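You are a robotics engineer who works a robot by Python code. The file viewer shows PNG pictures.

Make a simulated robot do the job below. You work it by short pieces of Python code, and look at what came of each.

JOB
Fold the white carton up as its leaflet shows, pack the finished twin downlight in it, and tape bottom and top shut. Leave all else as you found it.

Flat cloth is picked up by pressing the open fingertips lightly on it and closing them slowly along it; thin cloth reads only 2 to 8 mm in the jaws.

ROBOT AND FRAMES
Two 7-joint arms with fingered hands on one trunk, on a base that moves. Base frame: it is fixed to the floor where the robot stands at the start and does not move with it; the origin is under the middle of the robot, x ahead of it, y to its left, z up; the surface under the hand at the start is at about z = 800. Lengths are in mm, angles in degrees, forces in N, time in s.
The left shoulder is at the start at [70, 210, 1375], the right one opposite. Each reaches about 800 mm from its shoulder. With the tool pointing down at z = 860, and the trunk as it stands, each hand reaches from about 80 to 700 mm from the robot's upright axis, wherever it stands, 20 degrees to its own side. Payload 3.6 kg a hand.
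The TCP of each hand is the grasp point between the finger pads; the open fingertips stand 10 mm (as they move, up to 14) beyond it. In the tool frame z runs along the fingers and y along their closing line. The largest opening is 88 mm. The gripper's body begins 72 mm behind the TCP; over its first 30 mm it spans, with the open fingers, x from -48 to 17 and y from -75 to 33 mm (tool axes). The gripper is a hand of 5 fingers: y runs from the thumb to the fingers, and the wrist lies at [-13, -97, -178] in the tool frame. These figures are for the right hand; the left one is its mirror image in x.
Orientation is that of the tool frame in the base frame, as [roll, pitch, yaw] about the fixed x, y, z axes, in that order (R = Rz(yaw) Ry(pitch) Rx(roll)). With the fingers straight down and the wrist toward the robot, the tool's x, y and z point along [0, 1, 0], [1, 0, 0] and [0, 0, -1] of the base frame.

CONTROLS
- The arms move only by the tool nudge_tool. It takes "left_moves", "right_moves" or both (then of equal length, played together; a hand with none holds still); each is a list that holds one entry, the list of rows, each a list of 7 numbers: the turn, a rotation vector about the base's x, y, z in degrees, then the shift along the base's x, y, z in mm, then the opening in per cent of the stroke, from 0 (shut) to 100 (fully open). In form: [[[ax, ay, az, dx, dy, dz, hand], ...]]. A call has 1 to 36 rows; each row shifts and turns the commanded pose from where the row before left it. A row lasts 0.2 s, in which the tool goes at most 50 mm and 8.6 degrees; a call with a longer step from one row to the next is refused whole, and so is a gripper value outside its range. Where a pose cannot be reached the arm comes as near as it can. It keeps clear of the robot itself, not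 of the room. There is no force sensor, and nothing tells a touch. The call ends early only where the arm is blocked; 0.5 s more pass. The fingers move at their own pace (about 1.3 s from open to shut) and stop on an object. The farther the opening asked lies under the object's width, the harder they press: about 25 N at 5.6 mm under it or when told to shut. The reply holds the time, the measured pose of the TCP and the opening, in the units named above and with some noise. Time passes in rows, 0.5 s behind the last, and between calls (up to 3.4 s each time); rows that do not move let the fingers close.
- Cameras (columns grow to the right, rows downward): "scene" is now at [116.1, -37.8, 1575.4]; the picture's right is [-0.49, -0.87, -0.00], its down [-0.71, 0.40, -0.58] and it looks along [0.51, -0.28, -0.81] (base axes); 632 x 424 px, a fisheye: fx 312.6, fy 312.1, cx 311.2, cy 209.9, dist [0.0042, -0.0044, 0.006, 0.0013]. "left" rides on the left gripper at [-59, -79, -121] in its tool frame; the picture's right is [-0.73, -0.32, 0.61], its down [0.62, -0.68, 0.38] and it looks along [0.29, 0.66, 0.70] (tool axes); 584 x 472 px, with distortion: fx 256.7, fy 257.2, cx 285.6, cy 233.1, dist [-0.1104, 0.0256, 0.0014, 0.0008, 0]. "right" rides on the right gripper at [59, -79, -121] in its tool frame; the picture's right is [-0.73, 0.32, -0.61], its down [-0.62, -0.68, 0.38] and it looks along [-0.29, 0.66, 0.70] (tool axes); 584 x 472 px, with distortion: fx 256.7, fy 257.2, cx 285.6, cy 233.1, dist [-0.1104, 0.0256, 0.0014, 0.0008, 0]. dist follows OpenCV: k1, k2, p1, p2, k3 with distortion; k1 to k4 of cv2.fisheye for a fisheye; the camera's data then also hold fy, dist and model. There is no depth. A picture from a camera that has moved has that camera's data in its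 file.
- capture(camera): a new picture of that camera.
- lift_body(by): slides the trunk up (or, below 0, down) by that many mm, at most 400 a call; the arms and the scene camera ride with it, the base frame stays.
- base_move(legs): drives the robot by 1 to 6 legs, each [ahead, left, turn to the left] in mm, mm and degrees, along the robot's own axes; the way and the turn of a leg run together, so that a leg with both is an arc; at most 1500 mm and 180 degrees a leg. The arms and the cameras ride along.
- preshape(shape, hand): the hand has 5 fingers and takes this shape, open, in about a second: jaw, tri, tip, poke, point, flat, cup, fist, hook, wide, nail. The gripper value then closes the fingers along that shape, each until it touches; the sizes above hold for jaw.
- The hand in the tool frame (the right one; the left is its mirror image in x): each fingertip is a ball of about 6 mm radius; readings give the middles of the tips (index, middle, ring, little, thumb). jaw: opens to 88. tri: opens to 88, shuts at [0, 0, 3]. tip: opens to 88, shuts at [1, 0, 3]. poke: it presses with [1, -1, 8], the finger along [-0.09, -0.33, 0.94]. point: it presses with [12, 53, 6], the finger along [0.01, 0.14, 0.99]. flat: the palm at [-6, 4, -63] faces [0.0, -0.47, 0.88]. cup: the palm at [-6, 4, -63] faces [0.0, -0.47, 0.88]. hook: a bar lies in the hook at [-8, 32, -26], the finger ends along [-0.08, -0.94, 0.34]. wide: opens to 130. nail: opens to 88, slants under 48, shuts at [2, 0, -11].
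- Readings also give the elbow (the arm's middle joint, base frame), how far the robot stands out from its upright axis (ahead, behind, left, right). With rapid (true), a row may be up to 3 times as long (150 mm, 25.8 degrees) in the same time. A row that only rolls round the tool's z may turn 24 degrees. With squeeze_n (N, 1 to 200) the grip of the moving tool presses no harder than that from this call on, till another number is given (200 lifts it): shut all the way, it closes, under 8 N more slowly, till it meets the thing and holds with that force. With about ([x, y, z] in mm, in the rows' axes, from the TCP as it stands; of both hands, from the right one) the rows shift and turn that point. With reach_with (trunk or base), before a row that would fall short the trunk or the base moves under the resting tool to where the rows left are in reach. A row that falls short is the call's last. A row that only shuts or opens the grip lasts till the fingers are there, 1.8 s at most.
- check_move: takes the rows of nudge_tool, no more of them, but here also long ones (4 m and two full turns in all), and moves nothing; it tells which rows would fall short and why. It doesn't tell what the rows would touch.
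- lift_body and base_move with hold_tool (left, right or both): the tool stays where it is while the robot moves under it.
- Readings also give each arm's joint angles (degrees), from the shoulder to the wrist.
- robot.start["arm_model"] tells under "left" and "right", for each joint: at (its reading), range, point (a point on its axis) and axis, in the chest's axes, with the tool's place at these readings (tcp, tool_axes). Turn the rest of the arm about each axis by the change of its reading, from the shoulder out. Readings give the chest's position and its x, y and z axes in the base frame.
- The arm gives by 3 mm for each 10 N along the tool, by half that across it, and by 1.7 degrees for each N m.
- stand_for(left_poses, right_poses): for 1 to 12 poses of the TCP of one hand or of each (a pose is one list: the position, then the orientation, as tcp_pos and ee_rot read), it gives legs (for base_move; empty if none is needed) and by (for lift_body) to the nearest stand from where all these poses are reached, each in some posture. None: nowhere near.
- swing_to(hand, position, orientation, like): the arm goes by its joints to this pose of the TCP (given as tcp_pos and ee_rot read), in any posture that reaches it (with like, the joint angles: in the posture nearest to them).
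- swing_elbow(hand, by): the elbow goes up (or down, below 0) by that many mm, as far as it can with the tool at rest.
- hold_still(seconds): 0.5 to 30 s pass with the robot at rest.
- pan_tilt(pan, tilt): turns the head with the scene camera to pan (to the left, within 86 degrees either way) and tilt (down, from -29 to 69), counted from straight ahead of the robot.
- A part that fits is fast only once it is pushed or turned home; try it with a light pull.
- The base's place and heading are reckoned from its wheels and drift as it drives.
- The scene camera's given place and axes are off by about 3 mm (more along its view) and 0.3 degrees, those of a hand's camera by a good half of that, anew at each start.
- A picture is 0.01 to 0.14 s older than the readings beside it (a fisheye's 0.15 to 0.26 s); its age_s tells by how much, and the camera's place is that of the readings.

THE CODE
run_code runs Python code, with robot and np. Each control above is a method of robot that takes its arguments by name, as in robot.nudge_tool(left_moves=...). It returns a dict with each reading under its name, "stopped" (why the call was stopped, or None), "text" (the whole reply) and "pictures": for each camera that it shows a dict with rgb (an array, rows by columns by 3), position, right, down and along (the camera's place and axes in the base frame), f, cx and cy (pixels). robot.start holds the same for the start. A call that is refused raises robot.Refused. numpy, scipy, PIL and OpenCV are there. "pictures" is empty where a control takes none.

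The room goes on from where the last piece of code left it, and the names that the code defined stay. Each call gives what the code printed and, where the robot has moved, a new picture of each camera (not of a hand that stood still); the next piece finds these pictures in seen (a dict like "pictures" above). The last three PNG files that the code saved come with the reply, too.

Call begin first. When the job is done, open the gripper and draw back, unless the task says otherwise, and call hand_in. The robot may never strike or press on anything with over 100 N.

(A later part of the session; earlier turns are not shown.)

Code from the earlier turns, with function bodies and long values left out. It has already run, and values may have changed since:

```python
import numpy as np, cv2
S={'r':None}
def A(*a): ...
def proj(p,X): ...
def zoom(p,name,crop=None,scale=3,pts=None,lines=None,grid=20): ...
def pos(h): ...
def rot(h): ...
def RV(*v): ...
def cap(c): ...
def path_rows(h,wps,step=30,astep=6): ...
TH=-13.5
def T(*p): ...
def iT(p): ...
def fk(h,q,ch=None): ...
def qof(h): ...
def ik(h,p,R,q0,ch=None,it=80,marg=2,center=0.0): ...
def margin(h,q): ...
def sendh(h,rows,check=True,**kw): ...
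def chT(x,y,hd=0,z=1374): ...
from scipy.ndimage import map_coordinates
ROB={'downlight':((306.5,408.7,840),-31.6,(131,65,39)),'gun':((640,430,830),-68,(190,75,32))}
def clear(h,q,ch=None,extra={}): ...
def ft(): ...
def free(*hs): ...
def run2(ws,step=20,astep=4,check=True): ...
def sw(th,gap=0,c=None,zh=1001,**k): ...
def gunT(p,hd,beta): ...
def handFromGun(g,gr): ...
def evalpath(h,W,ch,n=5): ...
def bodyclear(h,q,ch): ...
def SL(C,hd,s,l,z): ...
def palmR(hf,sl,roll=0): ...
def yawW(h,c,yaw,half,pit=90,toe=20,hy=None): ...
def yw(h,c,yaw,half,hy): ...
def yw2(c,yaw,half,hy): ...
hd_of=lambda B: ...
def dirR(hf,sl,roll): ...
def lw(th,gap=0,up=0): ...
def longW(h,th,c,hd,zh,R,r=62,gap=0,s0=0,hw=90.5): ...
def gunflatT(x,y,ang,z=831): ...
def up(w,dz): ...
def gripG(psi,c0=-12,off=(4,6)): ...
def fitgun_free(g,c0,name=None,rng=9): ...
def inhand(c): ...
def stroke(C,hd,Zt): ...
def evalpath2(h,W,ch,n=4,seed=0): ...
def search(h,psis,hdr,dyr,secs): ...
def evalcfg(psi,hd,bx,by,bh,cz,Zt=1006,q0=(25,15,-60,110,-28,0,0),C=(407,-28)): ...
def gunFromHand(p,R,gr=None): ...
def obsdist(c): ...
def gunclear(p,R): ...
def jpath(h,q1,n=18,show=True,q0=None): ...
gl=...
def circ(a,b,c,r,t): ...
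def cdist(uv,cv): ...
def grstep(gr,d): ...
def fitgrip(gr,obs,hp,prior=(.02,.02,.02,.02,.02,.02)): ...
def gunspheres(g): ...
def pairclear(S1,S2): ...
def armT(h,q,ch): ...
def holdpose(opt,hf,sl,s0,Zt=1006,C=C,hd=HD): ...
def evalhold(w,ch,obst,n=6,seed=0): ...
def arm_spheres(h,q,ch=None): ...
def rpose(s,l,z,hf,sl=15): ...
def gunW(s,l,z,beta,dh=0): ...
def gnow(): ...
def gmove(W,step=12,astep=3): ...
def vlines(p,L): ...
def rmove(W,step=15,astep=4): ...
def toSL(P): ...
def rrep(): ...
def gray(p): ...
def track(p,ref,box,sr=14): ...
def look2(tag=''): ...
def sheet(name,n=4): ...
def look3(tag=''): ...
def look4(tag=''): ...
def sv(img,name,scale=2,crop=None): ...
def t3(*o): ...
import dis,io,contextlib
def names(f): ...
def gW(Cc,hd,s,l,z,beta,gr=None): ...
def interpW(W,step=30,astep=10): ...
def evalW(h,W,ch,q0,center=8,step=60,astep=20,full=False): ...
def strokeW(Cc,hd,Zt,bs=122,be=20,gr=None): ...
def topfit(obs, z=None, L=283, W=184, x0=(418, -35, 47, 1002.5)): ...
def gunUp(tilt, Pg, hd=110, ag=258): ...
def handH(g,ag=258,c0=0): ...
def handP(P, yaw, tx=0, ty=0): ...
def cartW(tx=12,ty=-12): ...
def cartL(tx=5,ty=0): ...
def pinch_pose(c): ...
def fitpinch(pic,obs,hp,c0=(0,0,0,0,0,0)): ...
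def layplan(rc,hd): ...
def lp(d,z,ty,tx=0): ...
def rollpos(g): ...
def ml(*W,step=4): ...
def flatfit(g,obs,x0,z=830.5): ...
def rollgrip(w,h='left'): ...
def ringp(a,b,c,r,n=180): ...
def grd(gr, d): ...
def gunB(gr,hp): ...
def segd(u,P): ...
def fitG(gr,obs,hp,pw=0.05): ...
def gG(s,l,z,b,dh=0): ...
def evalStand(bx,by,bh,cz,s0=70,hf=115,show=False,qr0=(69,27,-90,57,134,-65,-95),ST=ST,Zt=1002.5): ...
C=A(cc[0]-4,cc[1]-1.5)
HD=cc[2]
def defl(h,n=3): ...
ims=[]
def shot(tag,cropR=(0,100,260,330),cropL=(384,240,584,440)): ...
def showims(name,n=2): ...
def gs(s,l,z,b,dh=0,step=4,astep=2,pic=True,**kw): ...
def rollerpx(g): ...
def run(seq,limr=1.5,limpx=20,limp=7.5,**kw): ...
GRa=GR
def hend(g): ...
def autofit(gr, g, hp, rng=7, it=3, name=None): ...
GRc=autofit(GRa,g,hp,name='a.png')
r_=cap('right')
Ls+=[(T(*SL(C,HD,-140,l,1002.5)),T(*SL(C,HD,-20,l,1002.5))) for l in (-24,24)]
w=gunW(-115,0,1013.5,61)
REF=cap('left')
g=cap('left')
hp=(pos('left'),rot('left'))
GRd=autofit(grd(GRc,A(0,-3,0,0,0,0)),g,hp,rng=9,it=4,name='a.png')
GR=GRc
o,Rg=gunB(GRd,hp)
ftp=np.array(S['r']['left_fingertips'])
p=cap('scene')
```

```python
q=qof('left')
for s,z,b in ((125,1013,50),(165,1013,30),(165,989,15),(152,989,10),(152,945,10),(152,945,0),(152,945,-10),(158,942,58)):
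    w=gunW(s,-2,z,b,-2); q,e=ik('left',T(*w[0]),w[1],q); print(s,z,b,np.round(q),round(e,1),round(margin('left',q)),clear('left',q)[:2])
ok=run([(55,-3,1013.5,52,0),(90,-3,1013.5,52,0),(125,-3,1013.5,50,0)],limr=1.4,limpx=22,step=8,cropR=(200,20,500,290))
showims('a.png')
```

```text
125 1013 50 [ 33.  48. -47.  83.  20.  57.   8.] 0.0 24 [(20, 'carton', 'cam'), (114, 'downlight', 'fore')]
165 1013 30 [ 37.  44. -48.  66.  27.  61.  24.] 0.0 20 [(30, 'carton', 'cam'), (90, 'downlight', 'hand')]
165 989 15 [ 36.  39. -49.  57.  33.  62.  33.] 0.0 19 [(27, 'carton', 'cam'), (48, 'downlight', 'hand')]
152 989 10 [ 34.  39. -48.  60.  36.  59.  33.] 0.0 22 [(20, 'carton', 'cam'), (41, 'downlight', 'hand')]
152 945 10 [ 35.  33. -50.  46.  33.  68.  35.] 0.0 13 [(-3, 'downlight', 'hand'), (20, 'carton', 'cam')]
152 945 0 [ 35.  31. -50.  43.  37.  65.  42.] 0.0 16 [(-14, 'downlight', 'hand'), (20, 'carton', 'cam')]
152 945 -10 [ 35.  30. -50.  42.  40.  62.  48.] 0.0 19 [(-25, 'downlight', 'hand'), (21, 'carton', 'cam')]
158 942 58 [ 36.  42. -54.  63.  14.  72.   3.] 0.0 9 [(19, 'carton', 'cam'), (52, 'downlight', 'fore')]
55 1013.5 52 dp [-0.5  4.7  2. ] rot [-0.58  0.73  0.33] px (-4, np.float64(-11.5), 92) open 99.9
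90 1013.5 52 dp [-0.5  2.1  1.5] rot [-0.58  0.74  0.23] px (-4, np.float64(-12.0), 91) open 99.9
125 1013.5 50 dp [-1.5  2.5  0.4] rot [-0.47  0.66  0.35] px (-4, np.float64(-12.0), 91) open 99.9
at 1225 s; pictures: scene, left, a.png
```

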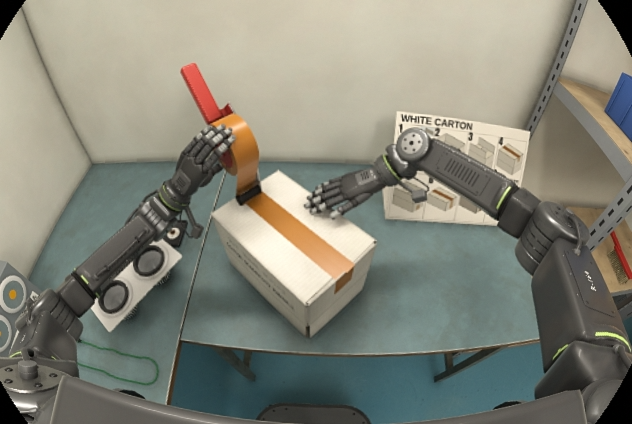

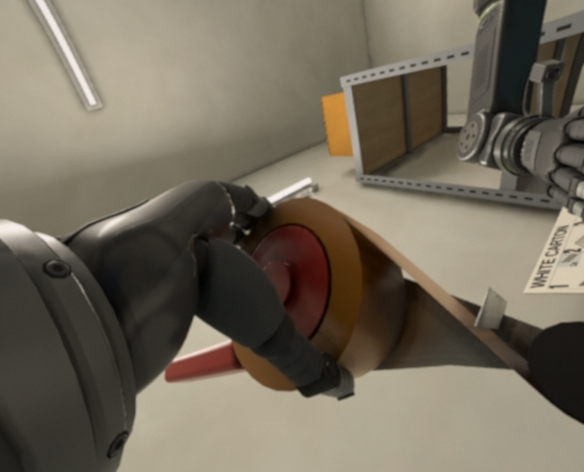

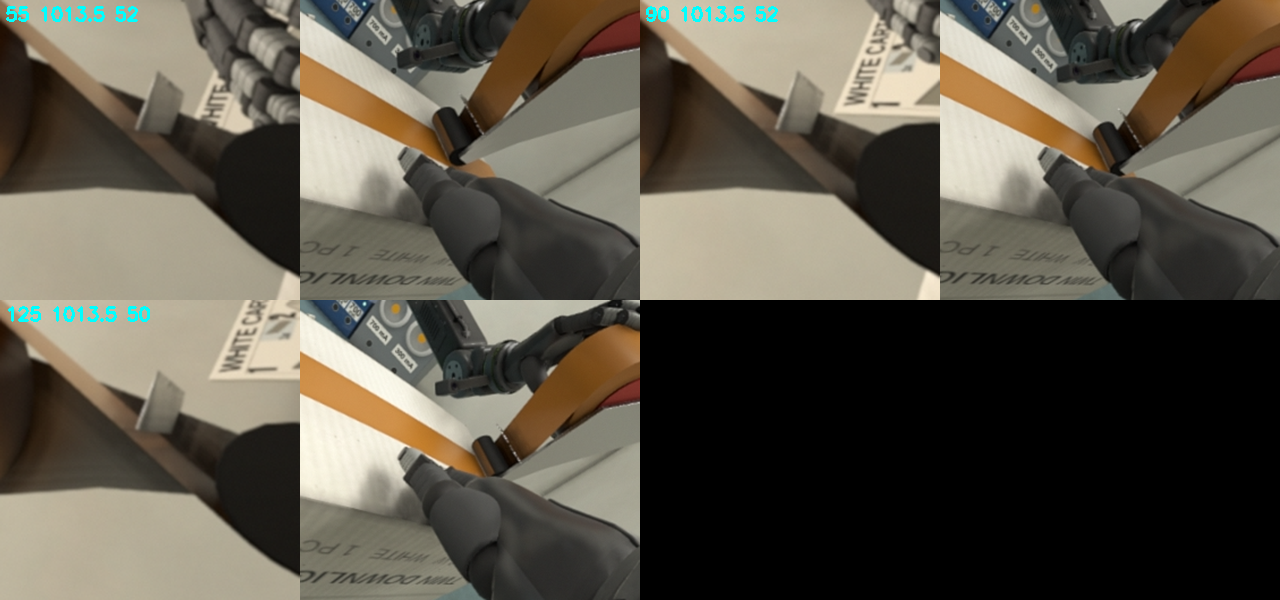

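```python
kw=dict(cropR=(280,60,480,240))
ok=run([(146,-3,1014,44,-1),(164,-3,1012,34,-2),(168,-3,1000,25,-2.5),(166,-3,987,20,-2.5)],limr=1.4,limpx=26,step=5,**kw)
showims('a.png')
```

```text
146 1014 44 dp [0.2 3.5 0.6] rot [-0.41  0.51  0.47] px (-1, np.float64(-11.0), 91) open 99.9
164 1012 34 dp [-0.5  2.8  0.3] rot [-0.2  -0.01  0.56] px (4, np.float64(-2.0), 91) open 100.1
168 1000 25 dp [ 0.6  2.6 -0.5] rot [-0.03  0.15  0.48] px (6, np.float64(-10.0), 89) open 100.2
166 987 20 dp [-0.4  2.8 -0.1] rot [-0.13  0.27  0.31] px (5, np.float64(-5.5), 90) open 100.2
at 1233 s; pictures: scene, left, a.png
```

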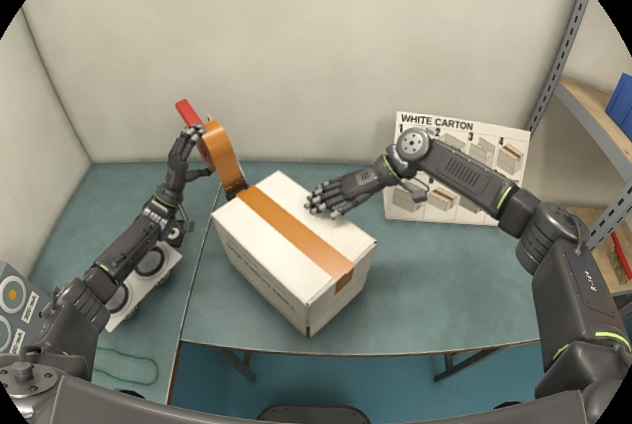

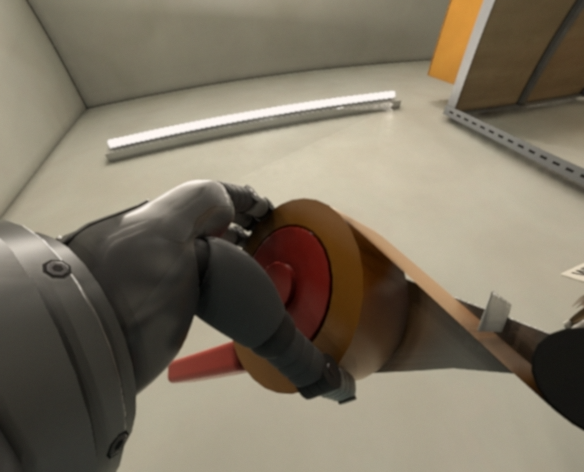

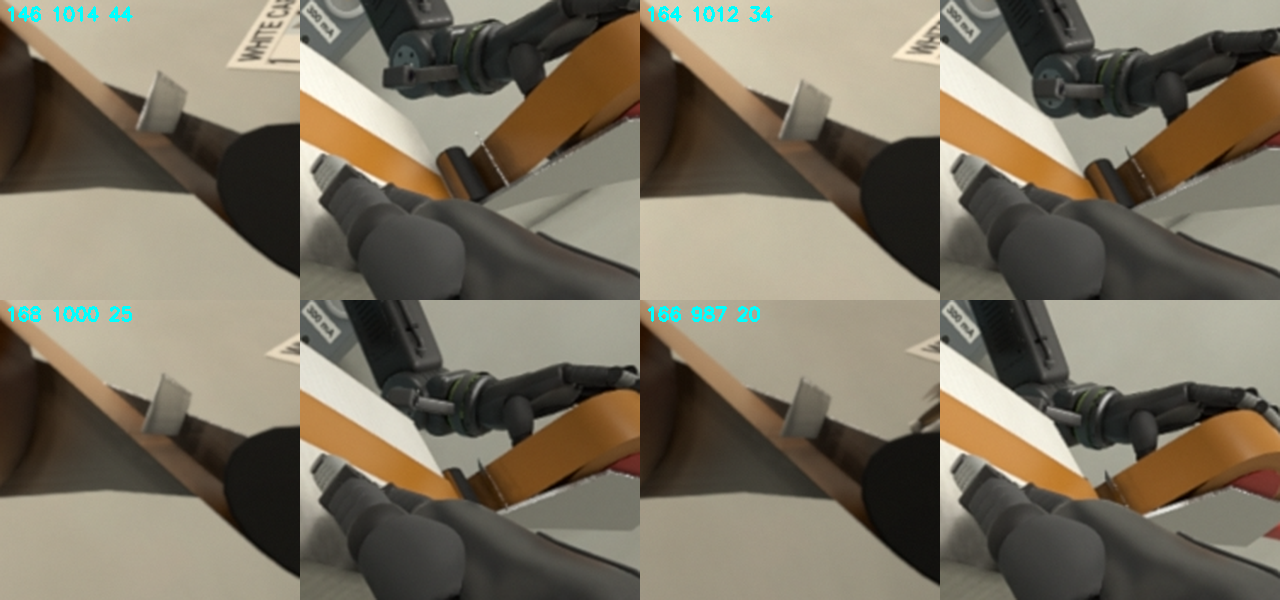

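```python
for s in (162,159,156.5,154,152,150,148,146,144):
    dp,dr,px=gs(s,-3,988,20,-2.5,**kw)
    if dr[1]<-0.85 or np.hypot(px[0],px[1])>20 or np.linalg.norm(dr)>1.3: break
sW=s; ims[:]=ims[-2:]; showims('a.png')
```

```text
162 988 20 dp [ 1.8  2.7 -1.8] rot [-0.03  0.27  0.31] px (4, np.float64(-1.5), 92) open 100.2
159 988 20 dp [ 0.1  2.  -0.5] rot [-0.22  0.06  0.6 ] px (1, np.float64(7.5), 94) open 100.2
156.5 988 20 dp [ 1.3  2.2 -0.8] rot [-0.01 -0.03  0.61] px (-3, np.float64(13.0), 95) open 100.2
154 988 20 dp [1.9 3.2 1.1] rot [-0.09 -0.33  0.7 ] px (-6, np.float64(16.0), 95) open 100.4
152 988 20 dp [3.3 2.4 0.2] rot [-0.17 -0.64  0.6 ] px (-6, np.float64(16.5), 96) open 100.5
150 988 20 dp [ 2.7  2.6 -0.5] rot [ 0.02 -0.63  0.61] px (-5, np.float64(14.0), 95) open 100.5
148 988 20 dp [ 2.7  4.1 -0.3] rot [-0.06 -0.93  0.8 ] px (-5, np.float64(12.0), 95) open 100.4
at 1237 s; pictures: scene, left, a.png
```

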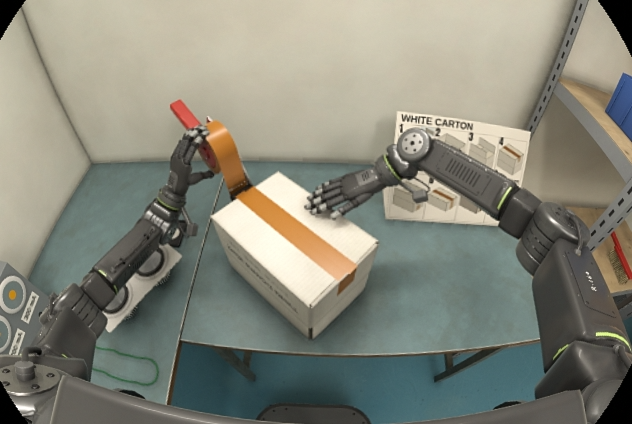

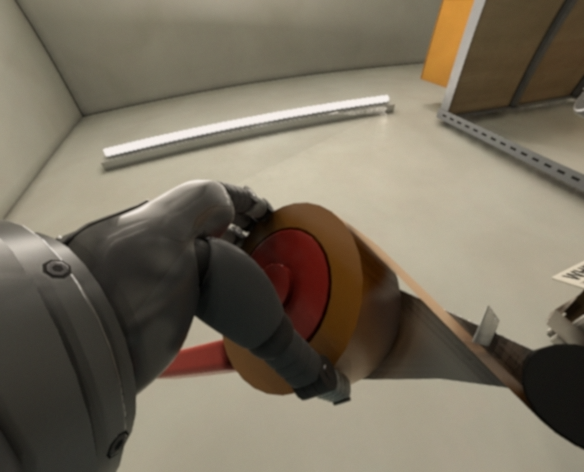

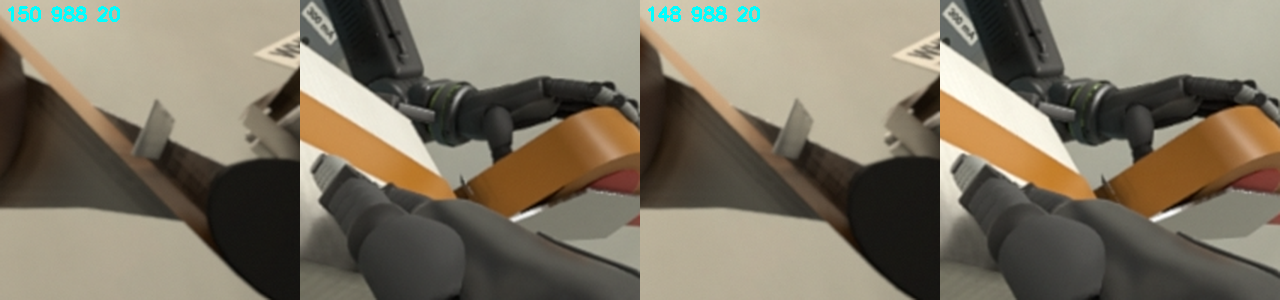

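```python
def gfit(name=None):
    global GRd
    g=cap('left'); GRd=autofit(GRd,g,(pos('left'),rot('left')),rng=10,it=4,name=name)
    o,Rg=gunB(GRd,(pos('left'),rot('left'))); ftp=np.array(S['r']['left_fingertips'])
    print('   true roller',np.round(toSL(iT(o)),1).ravel(),'tips c',np.round([(GRd[0]+GRd[1]@f)[2] for f in ftp[[0,1,2,4]]],1))
    return min((GRd[0]+GRd[1]@f)[2] for f in ftp[[0,1,4]])
GRd=GRc; gfit('b.png')
for k in [(149.5,-3,978,21,-2.5),(149.5,-3,966,23,-2.5),(149.5,-3,954,25,-2.5),(149.5,-3,943,27,-2.5)]:
    dp,dr,px=gs(*k,**kw); d=gfit()
    if np.linalg.norm(dr)>1.6 or d<-22 or S['r']['left_opening']<97: print('GUARD'); break
showims('a.png')
```

```text
grip o [ 99.3  61.8 -17.3] psi 70.5 tilt 4.6 1.7 n 57
   true roller [153.3  -2.4 985.8] tips c [-20.3 -17.1 -21.7 -18.1]
149.5 978 21 dp [2.4 3.2 1.1] rot [-0.29 -0.45  0.69] px (-4, np.float64(5.5), 92) open 100.4
grip o [ 98.8  63.5 -15.5] psi 70.9 tilt 4.3 1.5 n 57
   true roller [154.2  -2.5 977. ] tips c [-18.3 -15.1 -19.7 -17.2]
149.5 966 23 dp [2.9 3.  1.1] rot [-0.18 -0.65  0.48] px (-4, np.float64(5.5), 92) open 100.4
grip o [100.1  64.4 -15.8] psi 70.8 tilt 4.0 1.5 n 57
   true roller [154.4  -2.8 963.5] tips c [-18.5 -15.3 -19.8 -17.5]
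149.5 954 25 dp [3.2 3.5 0.2] rot [-0.09 -0.56  0.56] px (-5, np.float64(5.5), 92) open 100.0
grip o [100.6  62.9 -16.8] psi 70.6 tilt 4.2 1.4 n 57
   true roller [154.1  -3.2 951.7] tips c [-19.5 -16.2 -20.8 -18.6]
149.5 943 27 dp [3.6 2.8 1. ] rot [-0.29 -0.48  0.61] px (-4, np.float64(7.5), 92) open 100.0
grip o [100.4  62.7 -13.1] psi 70.5 tilt 4.3 1.2 n 56
   true roller [154.5  -0.7 942. ] tips c [-15.6 -12.4 -17.1 -15. ]
at 1242 s; pictures: scene, left, b.png, a.png
```

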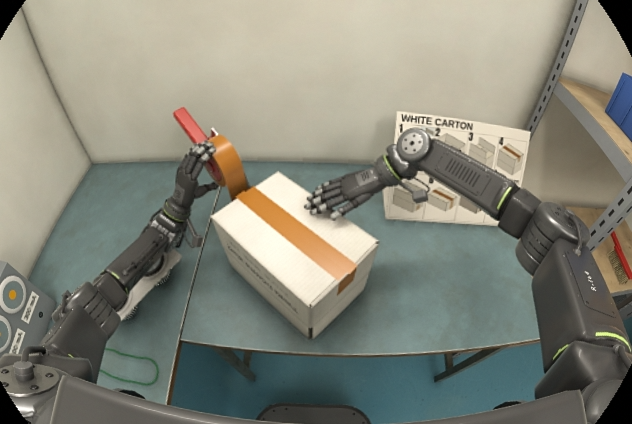

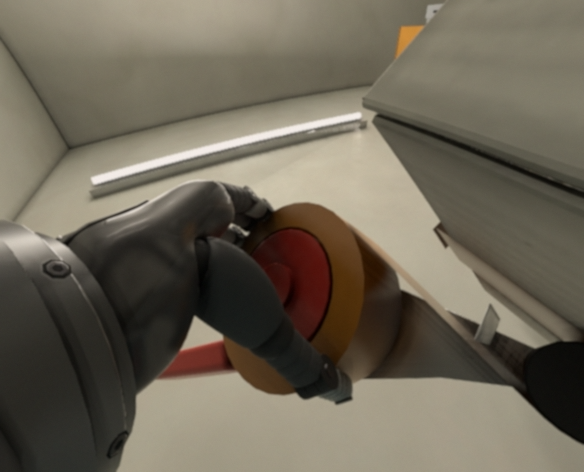

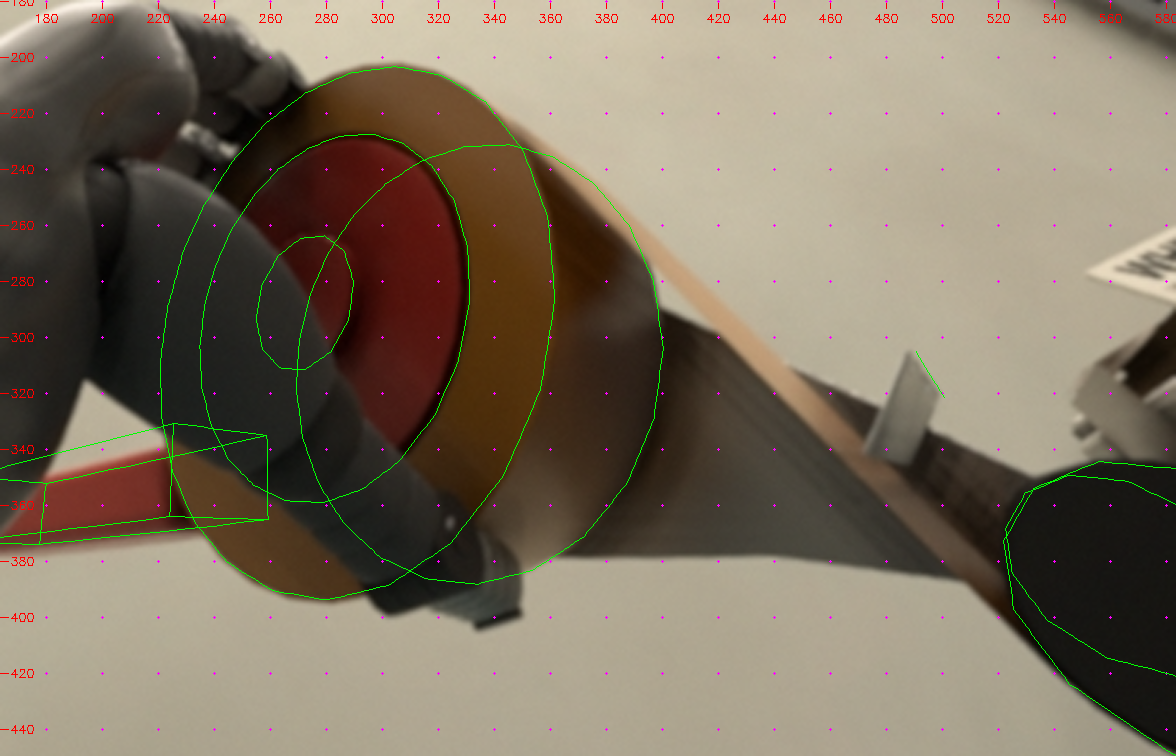

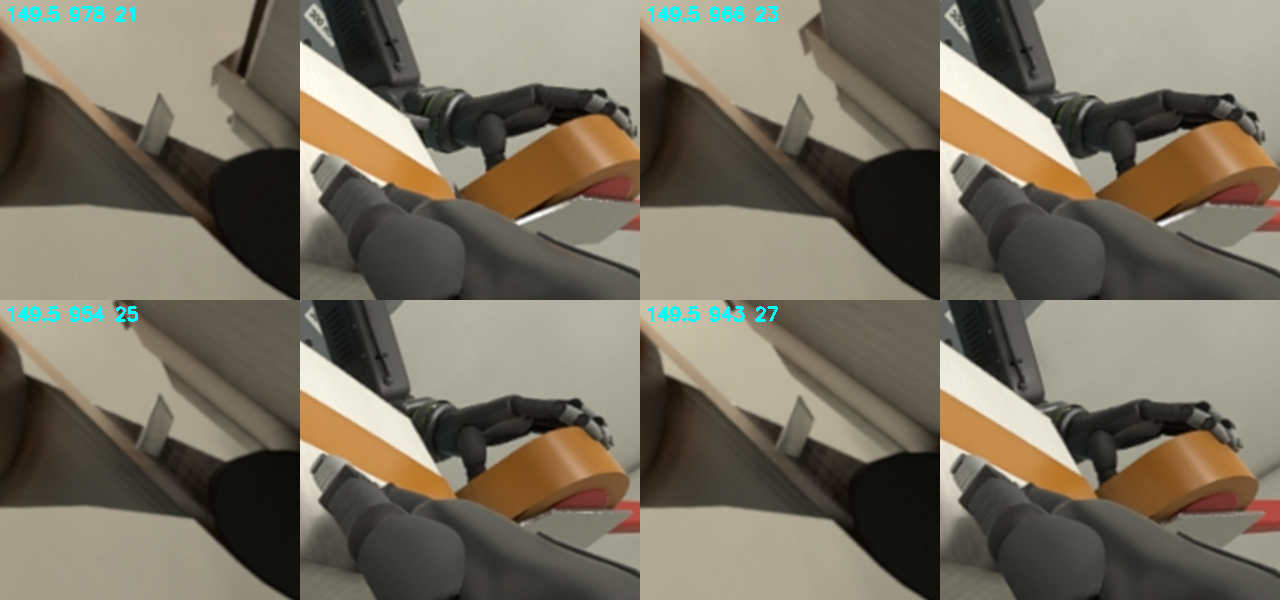

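```python
g=cap('left'); zoom(g,'b.png',crop=(404,190,584,400),scale=5,grid=20)
gs(158,-3,941,27,-2.5,**kw); gs(170,-3,941,27,-2.5,**kw); ims.clear()
g=cap('left'); zoom(g,'a.png',crop=(404,170,584,400),scale=5,grid=20)
```

```text
158 941 27 dp [1.6 2.4 0.2] rot [-0.3  -0.28  0.41] px (3, np.float64(-15.5), 86) open 99.9
170 941 27 dp [-1.1  3.3 -0.5] rot [-0.23  0.23  0.32] px (-2, np.float64(-18.0), 89) open 99.5
at 1244 s; pictures: scene, left, b.png, a.png
```

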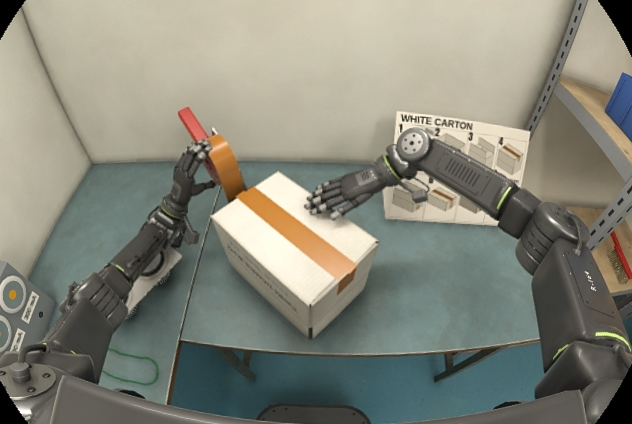

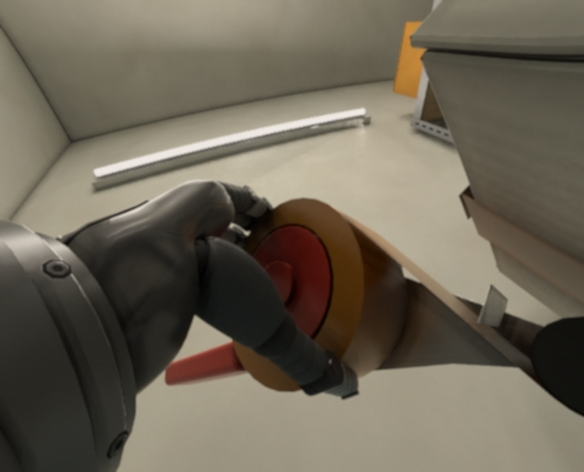

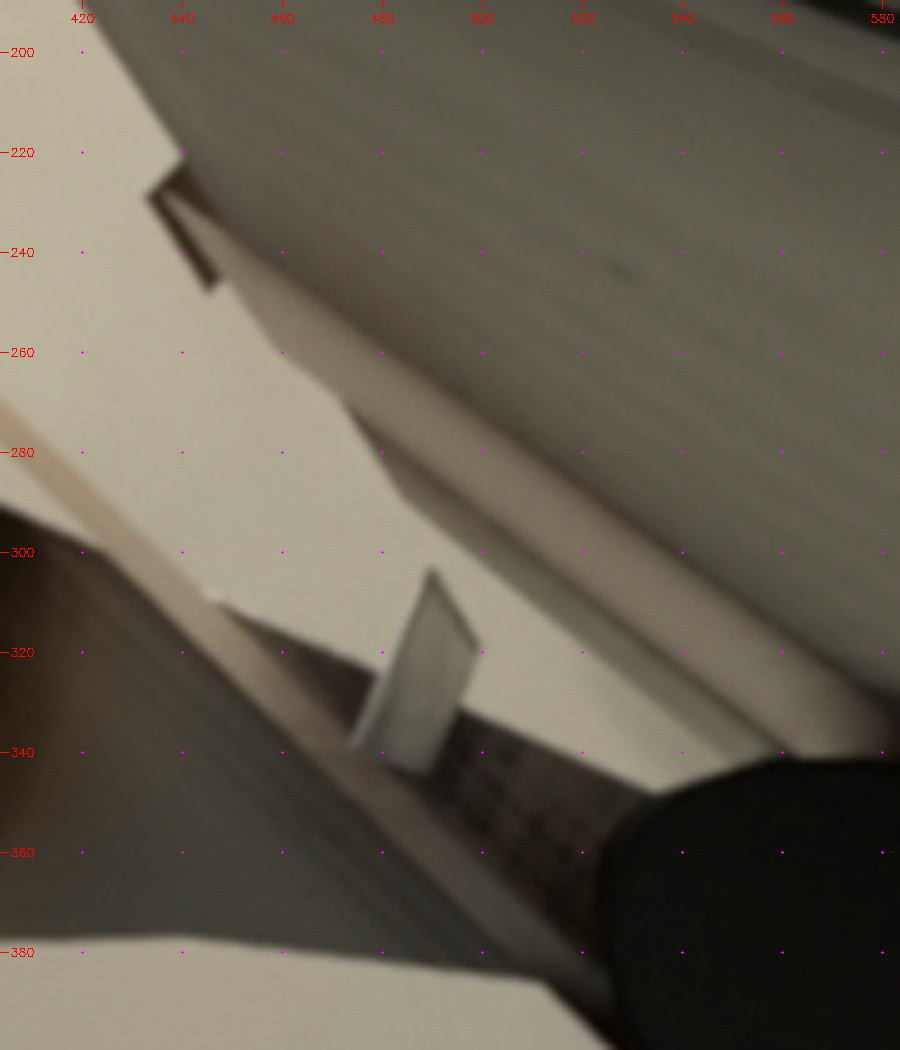

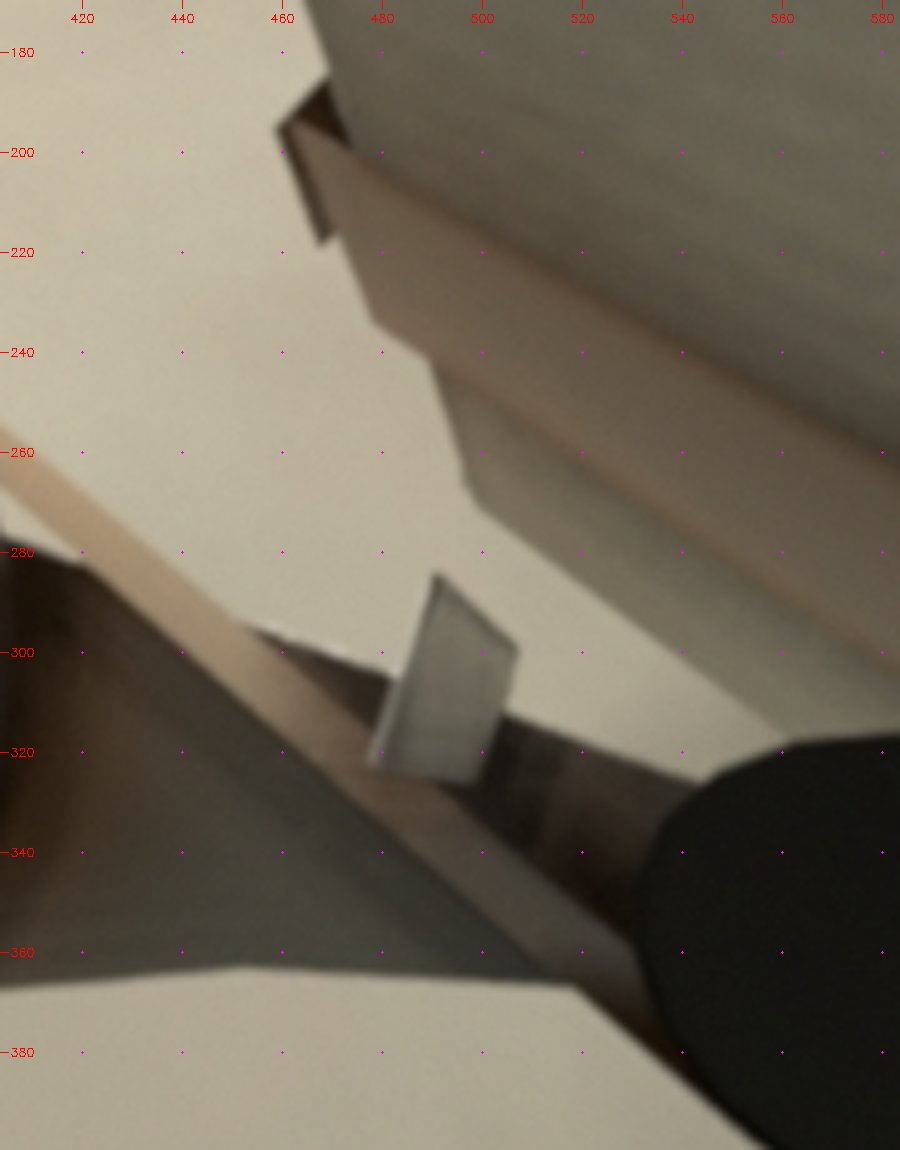

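```python
kw2=dict(cropR=(280,60,480,240),cropL=(384,200,584,430))
for k in [(157,-3,941,35,-2.5),(156,-3,941,45,-2.5),(156,-3,941,51,-2.5),(156,-3,941,56,-2.5)]:
    dp,dr,px=gs(*k,**kw2)
    if np.linalg.norm(dr)>1.5 or S['r']['left_opening']<97: print('GUARD'); break
showims('a.png')
```

```text
157 941 35 dp [-0.4  1.9 -0.5] rot [-0.31  0.28  0.6 ] px (-4, np.float64(3.5), 94) open 99.8
156 941 45 dp [0.8 2.5 0.1] rot [-0.27  0.23  0.46] px (1, np.float64(-3.0), 105) open 100.4
156 941 51 dp [1.8 3.7 0.5] rot [-0.24 -0.31  0.45] px (1, np.float64(3.5), 94) open 100.3
156 941 56 dp [2.1 3.4 1.2] rot [-0.23 -0.05  0.43] px (-3, np.float64(8.0), 97) open 100.3
at 1250 s; pictures: scene, left, a.png
```

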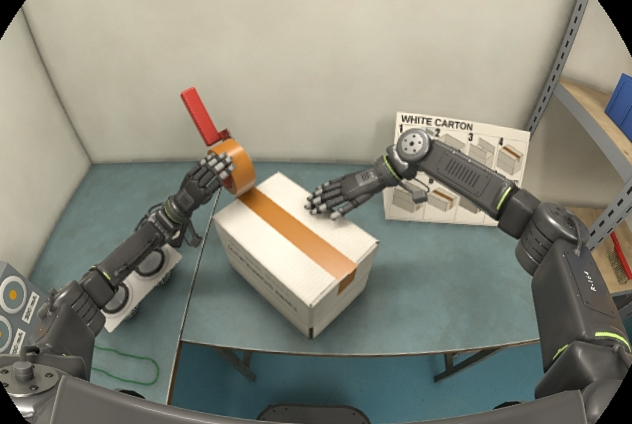

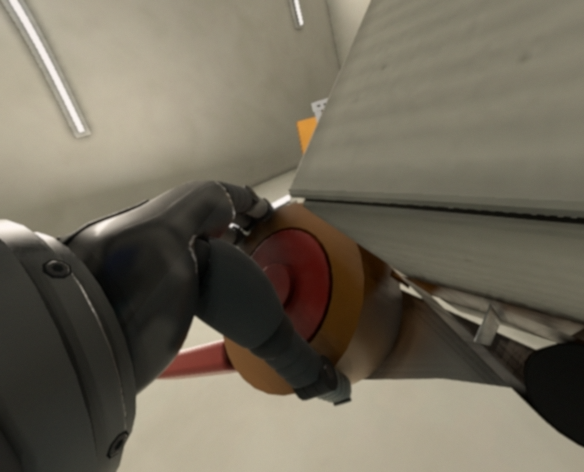

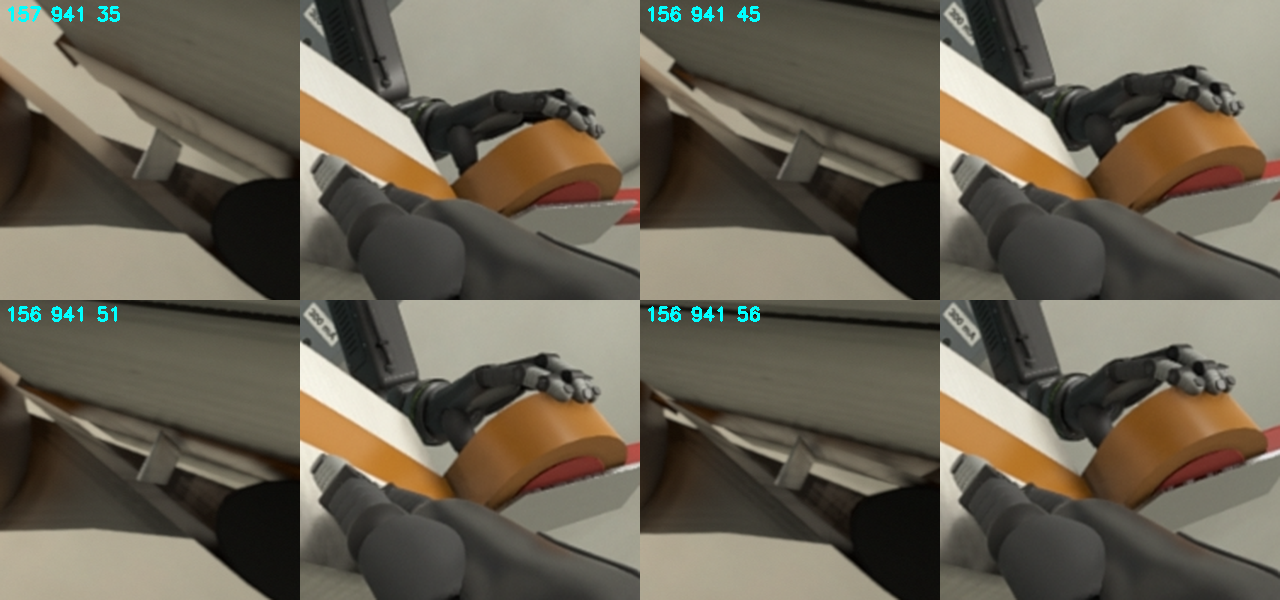

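```python
g=cap('left'); zoom(g,'b.png',crop=(404,240,584,400),scale=5,grid=20)
gs(172,-3,941,52,-2.5,**kw2); ims.clear()
g=cap('left'); zoom(g,'a.png',crop=(404,220,584,400),scale=5,grid=20)
```

```text
172 941 52 dp [0.4 2.7 0.9] rot [-0.33  0.17  0.34] px (1, np.float64(1.5), 92) open 99.6
at 1253 s; pictures: scene, left, b.png, a.png
```

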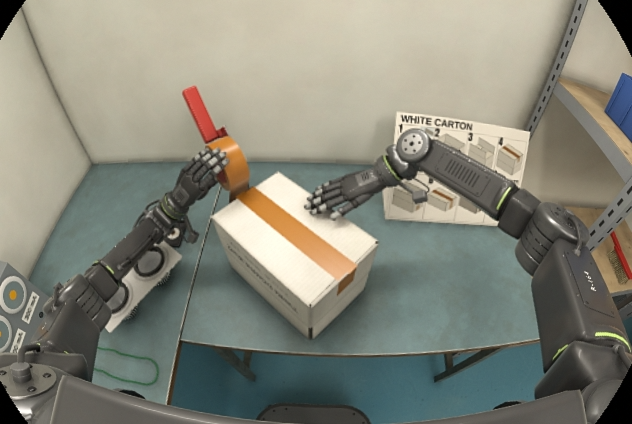

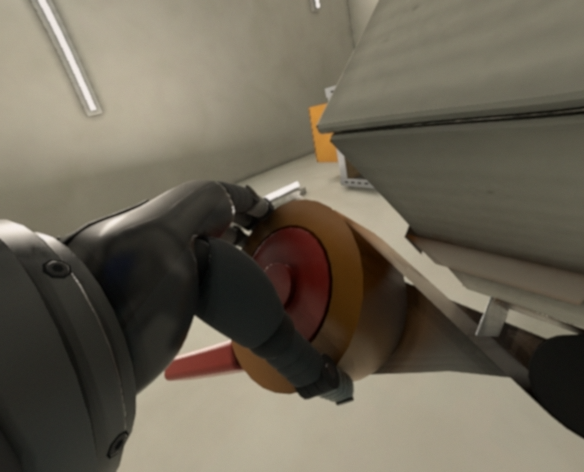

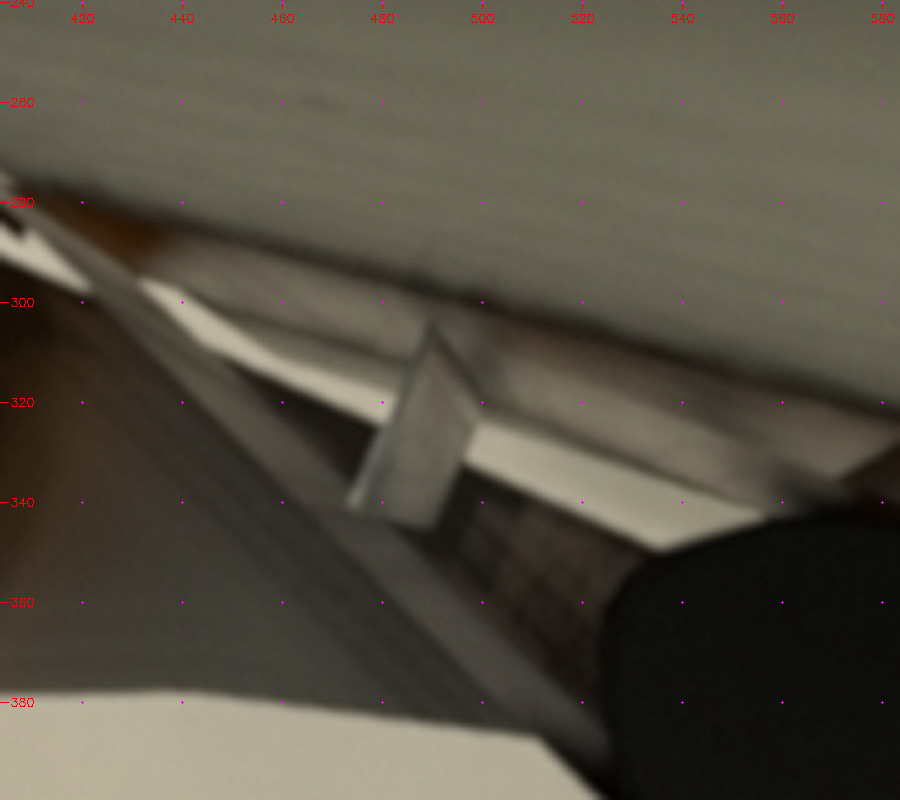

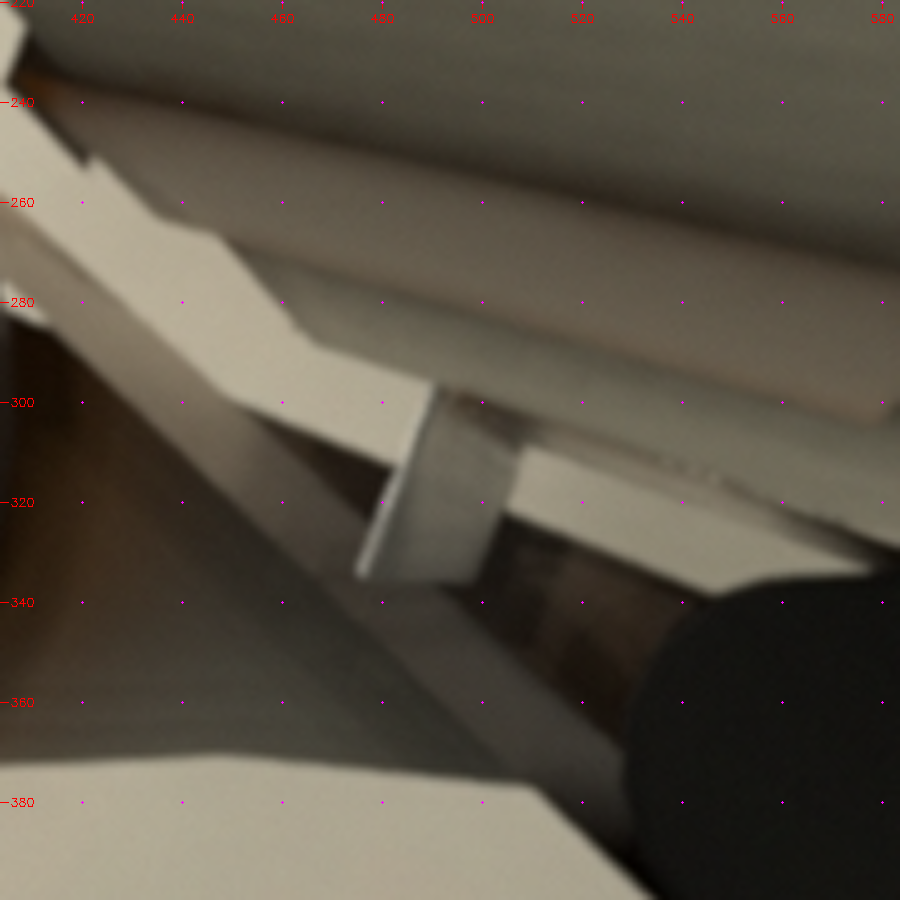

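```python
gs(200,-3,950,45,-2.5,step=8,pic=False); gs(240,0,1010,40,0,step=12,pic=False)
g=cap('left'); zoom(g,'a.png',crop=(344,100,584,440),scale=3,grid=20)
rmove([(10,-62,1030,100,20)],step=6); rmove([(-30,-130,1090,90,20)]); free()
```

```text
200 950 45 dp [ 1.5  3.  -0.4] rot [-0.24 -0.17  0.36] px (-1, np.float64(-9.5), 90) open 100.0
240 1010 40 dp [1.4 2.5 1.3] rot [-0.25  0.05  0.32] px (-5, np.float64(-8.0), 91) open 100.0
Rtips [[-8.1, -58.0, 1032.5], [13.5, -61.5, 1031.1], [21.8, -79.4, 1031.4], [24.0, -107.0, 1038.7], [-48.9, -70.4, 1047.0]] [ 72  30 -81  72 117 -65 -71] armclr 203
Rtips [[-46.7, -122.8, 1092.9], [-27.5, -131.0, 1090.1], [-20.9, -149.0, 1091.9], [-23.5, -176.5, 1099.4], [-89.0, -128.0, 1107.4]] [ 77  43 -80  80 120 -65 -63] armclr 268
at 1261 s; pictures: scene, right, left, a.png
```

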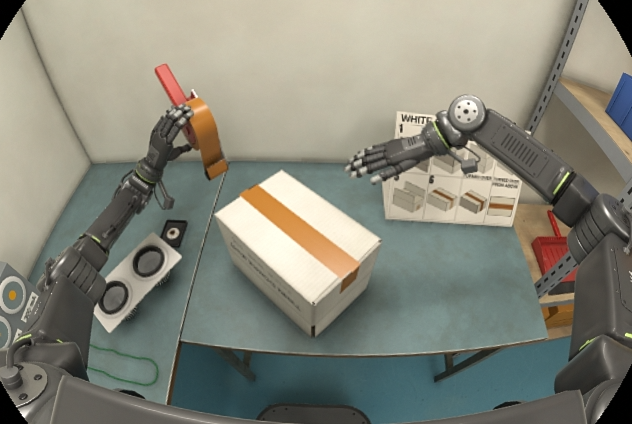

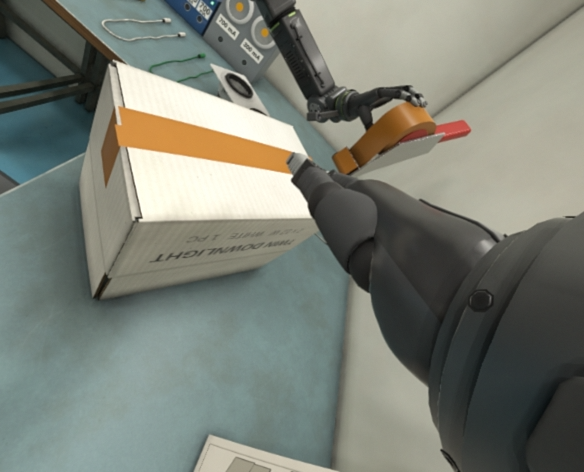

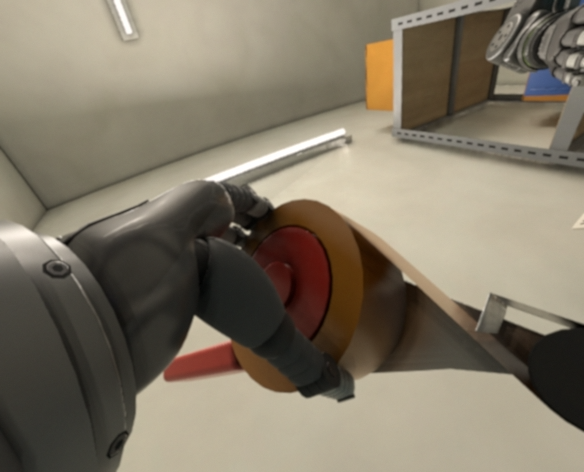

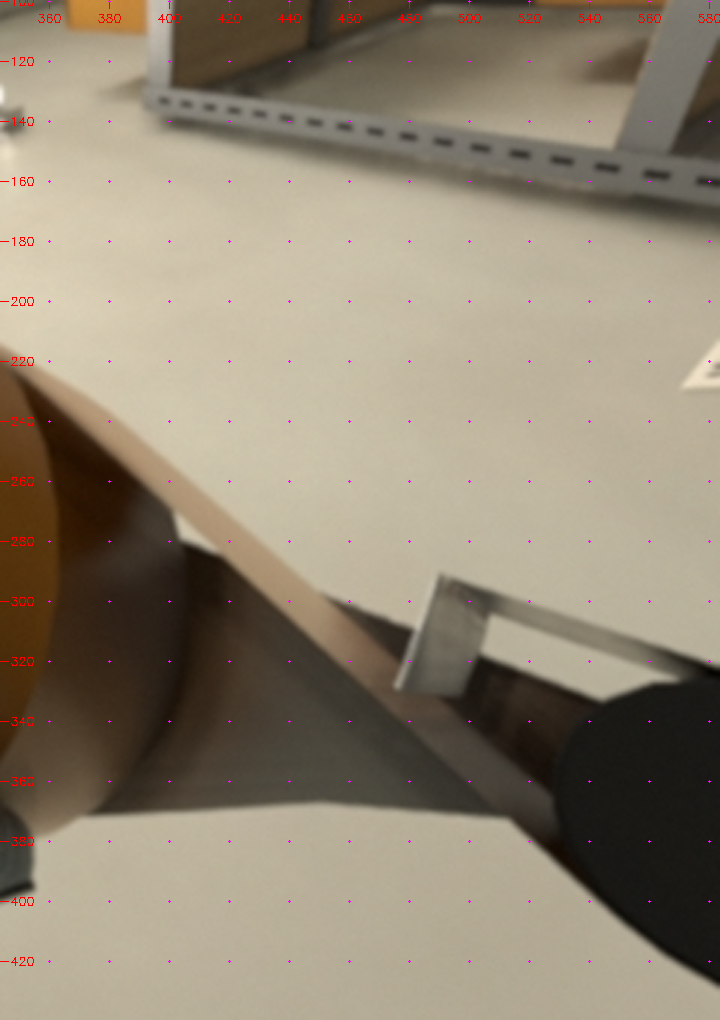

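```python
gmove([(110,150,1100,50,0)],step=15,astep=3)
g=cap('left'); GRd=autofit(grd(GRc,A(0,-3,0,0,0,0)),g,(pos('left'),rot('left')),rng=10,it=4,name='a.png'); GR=GRd
chP=chT(75,-8,-22.5,1310); qa=qof('left')
print('R',clear('right',qof('right'),chP)[:2])
wP=handFromGun(gunflatT(622,275,-39,830.5),GR)
q1,e=ik('left',T(*up(wP,90)[0]),wP[1],A(38,73,-64,66,-54,72,68),chP); print(np.round(q1),e,margin('left',q1))
def gclr(pp,RR):
    o,Rg=gunB(GR,(pp,RR)); Sg=gunspheres((iT(o),RV(0,0,-TH)@Rg)); out=[]
    for c,r in Sg:
        d=RV(0,0,-ROB['carton'][1])@(c-A(*ROB['carton'][0])); e_=np.maximum(np.abs(d)-A(*ROB['carton'][2]),0)
        out.append((808-c[0]-r,c[2]-802-r,np.linalg.norm(e_)-r))
    return np.round(np.min(out,0))
for t in np.linspace(0,1,7):
    q=qa+(q1-qa)*t; pp,RR,_=fk('left',q,chP); print(np.round(iT(pp)),clear('left',q,chP)[:1],'wall,bench,carton',gclr(pp,RR))
```

```text
{'s': 107.3, 'l': 150.9, 'z': 1101.3, 'beta': 50.0, 'open': 100.8} [  7  89 -35 114  49  67  -8]
grip o [101.3  61.6 -14.9] psi 72.2 tilt 10.4 0.6 n 57
R [(130, 'leaf', 'tip'), (160, 'post', 'fore')]
[ 33.  81. -61.  76. -47.  63.  60.] 1.5641516923702293e-06 18.139807803940215
[ 581.   74. 1250.] [(132, 'carton', 'cam')] wall,bench,carton [ 68. 312. 112.]
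[ 576.   78. 1203.] [(122, 'carton', 'cam')] wall,bench,carton [ 74. 261.  63.]
[ 576.   91. 1146.] [(128, 'carton', 'cam')] wall,bench,carton [ 74. 207.  39.]
[ 582.  118. 1086.] [(125, 'carton', 'hand')] wall,bench,carton [ 67. 157.  35.]
[ 591.  158. 1027.] [(107, 'carton', 'hand')] wall,bench,carton [ 53. 118.  37.]
[603. 212. 975.] [(123, 'carton', 'hand')] wall,bench,carton [33. 94. 87.]
[617. 277. 935.] [(130, 'wall', 'hand')] wall,bench,carton [ 12.  57. 148.]
at 1266 s; pictures: scene, left, a.png
```

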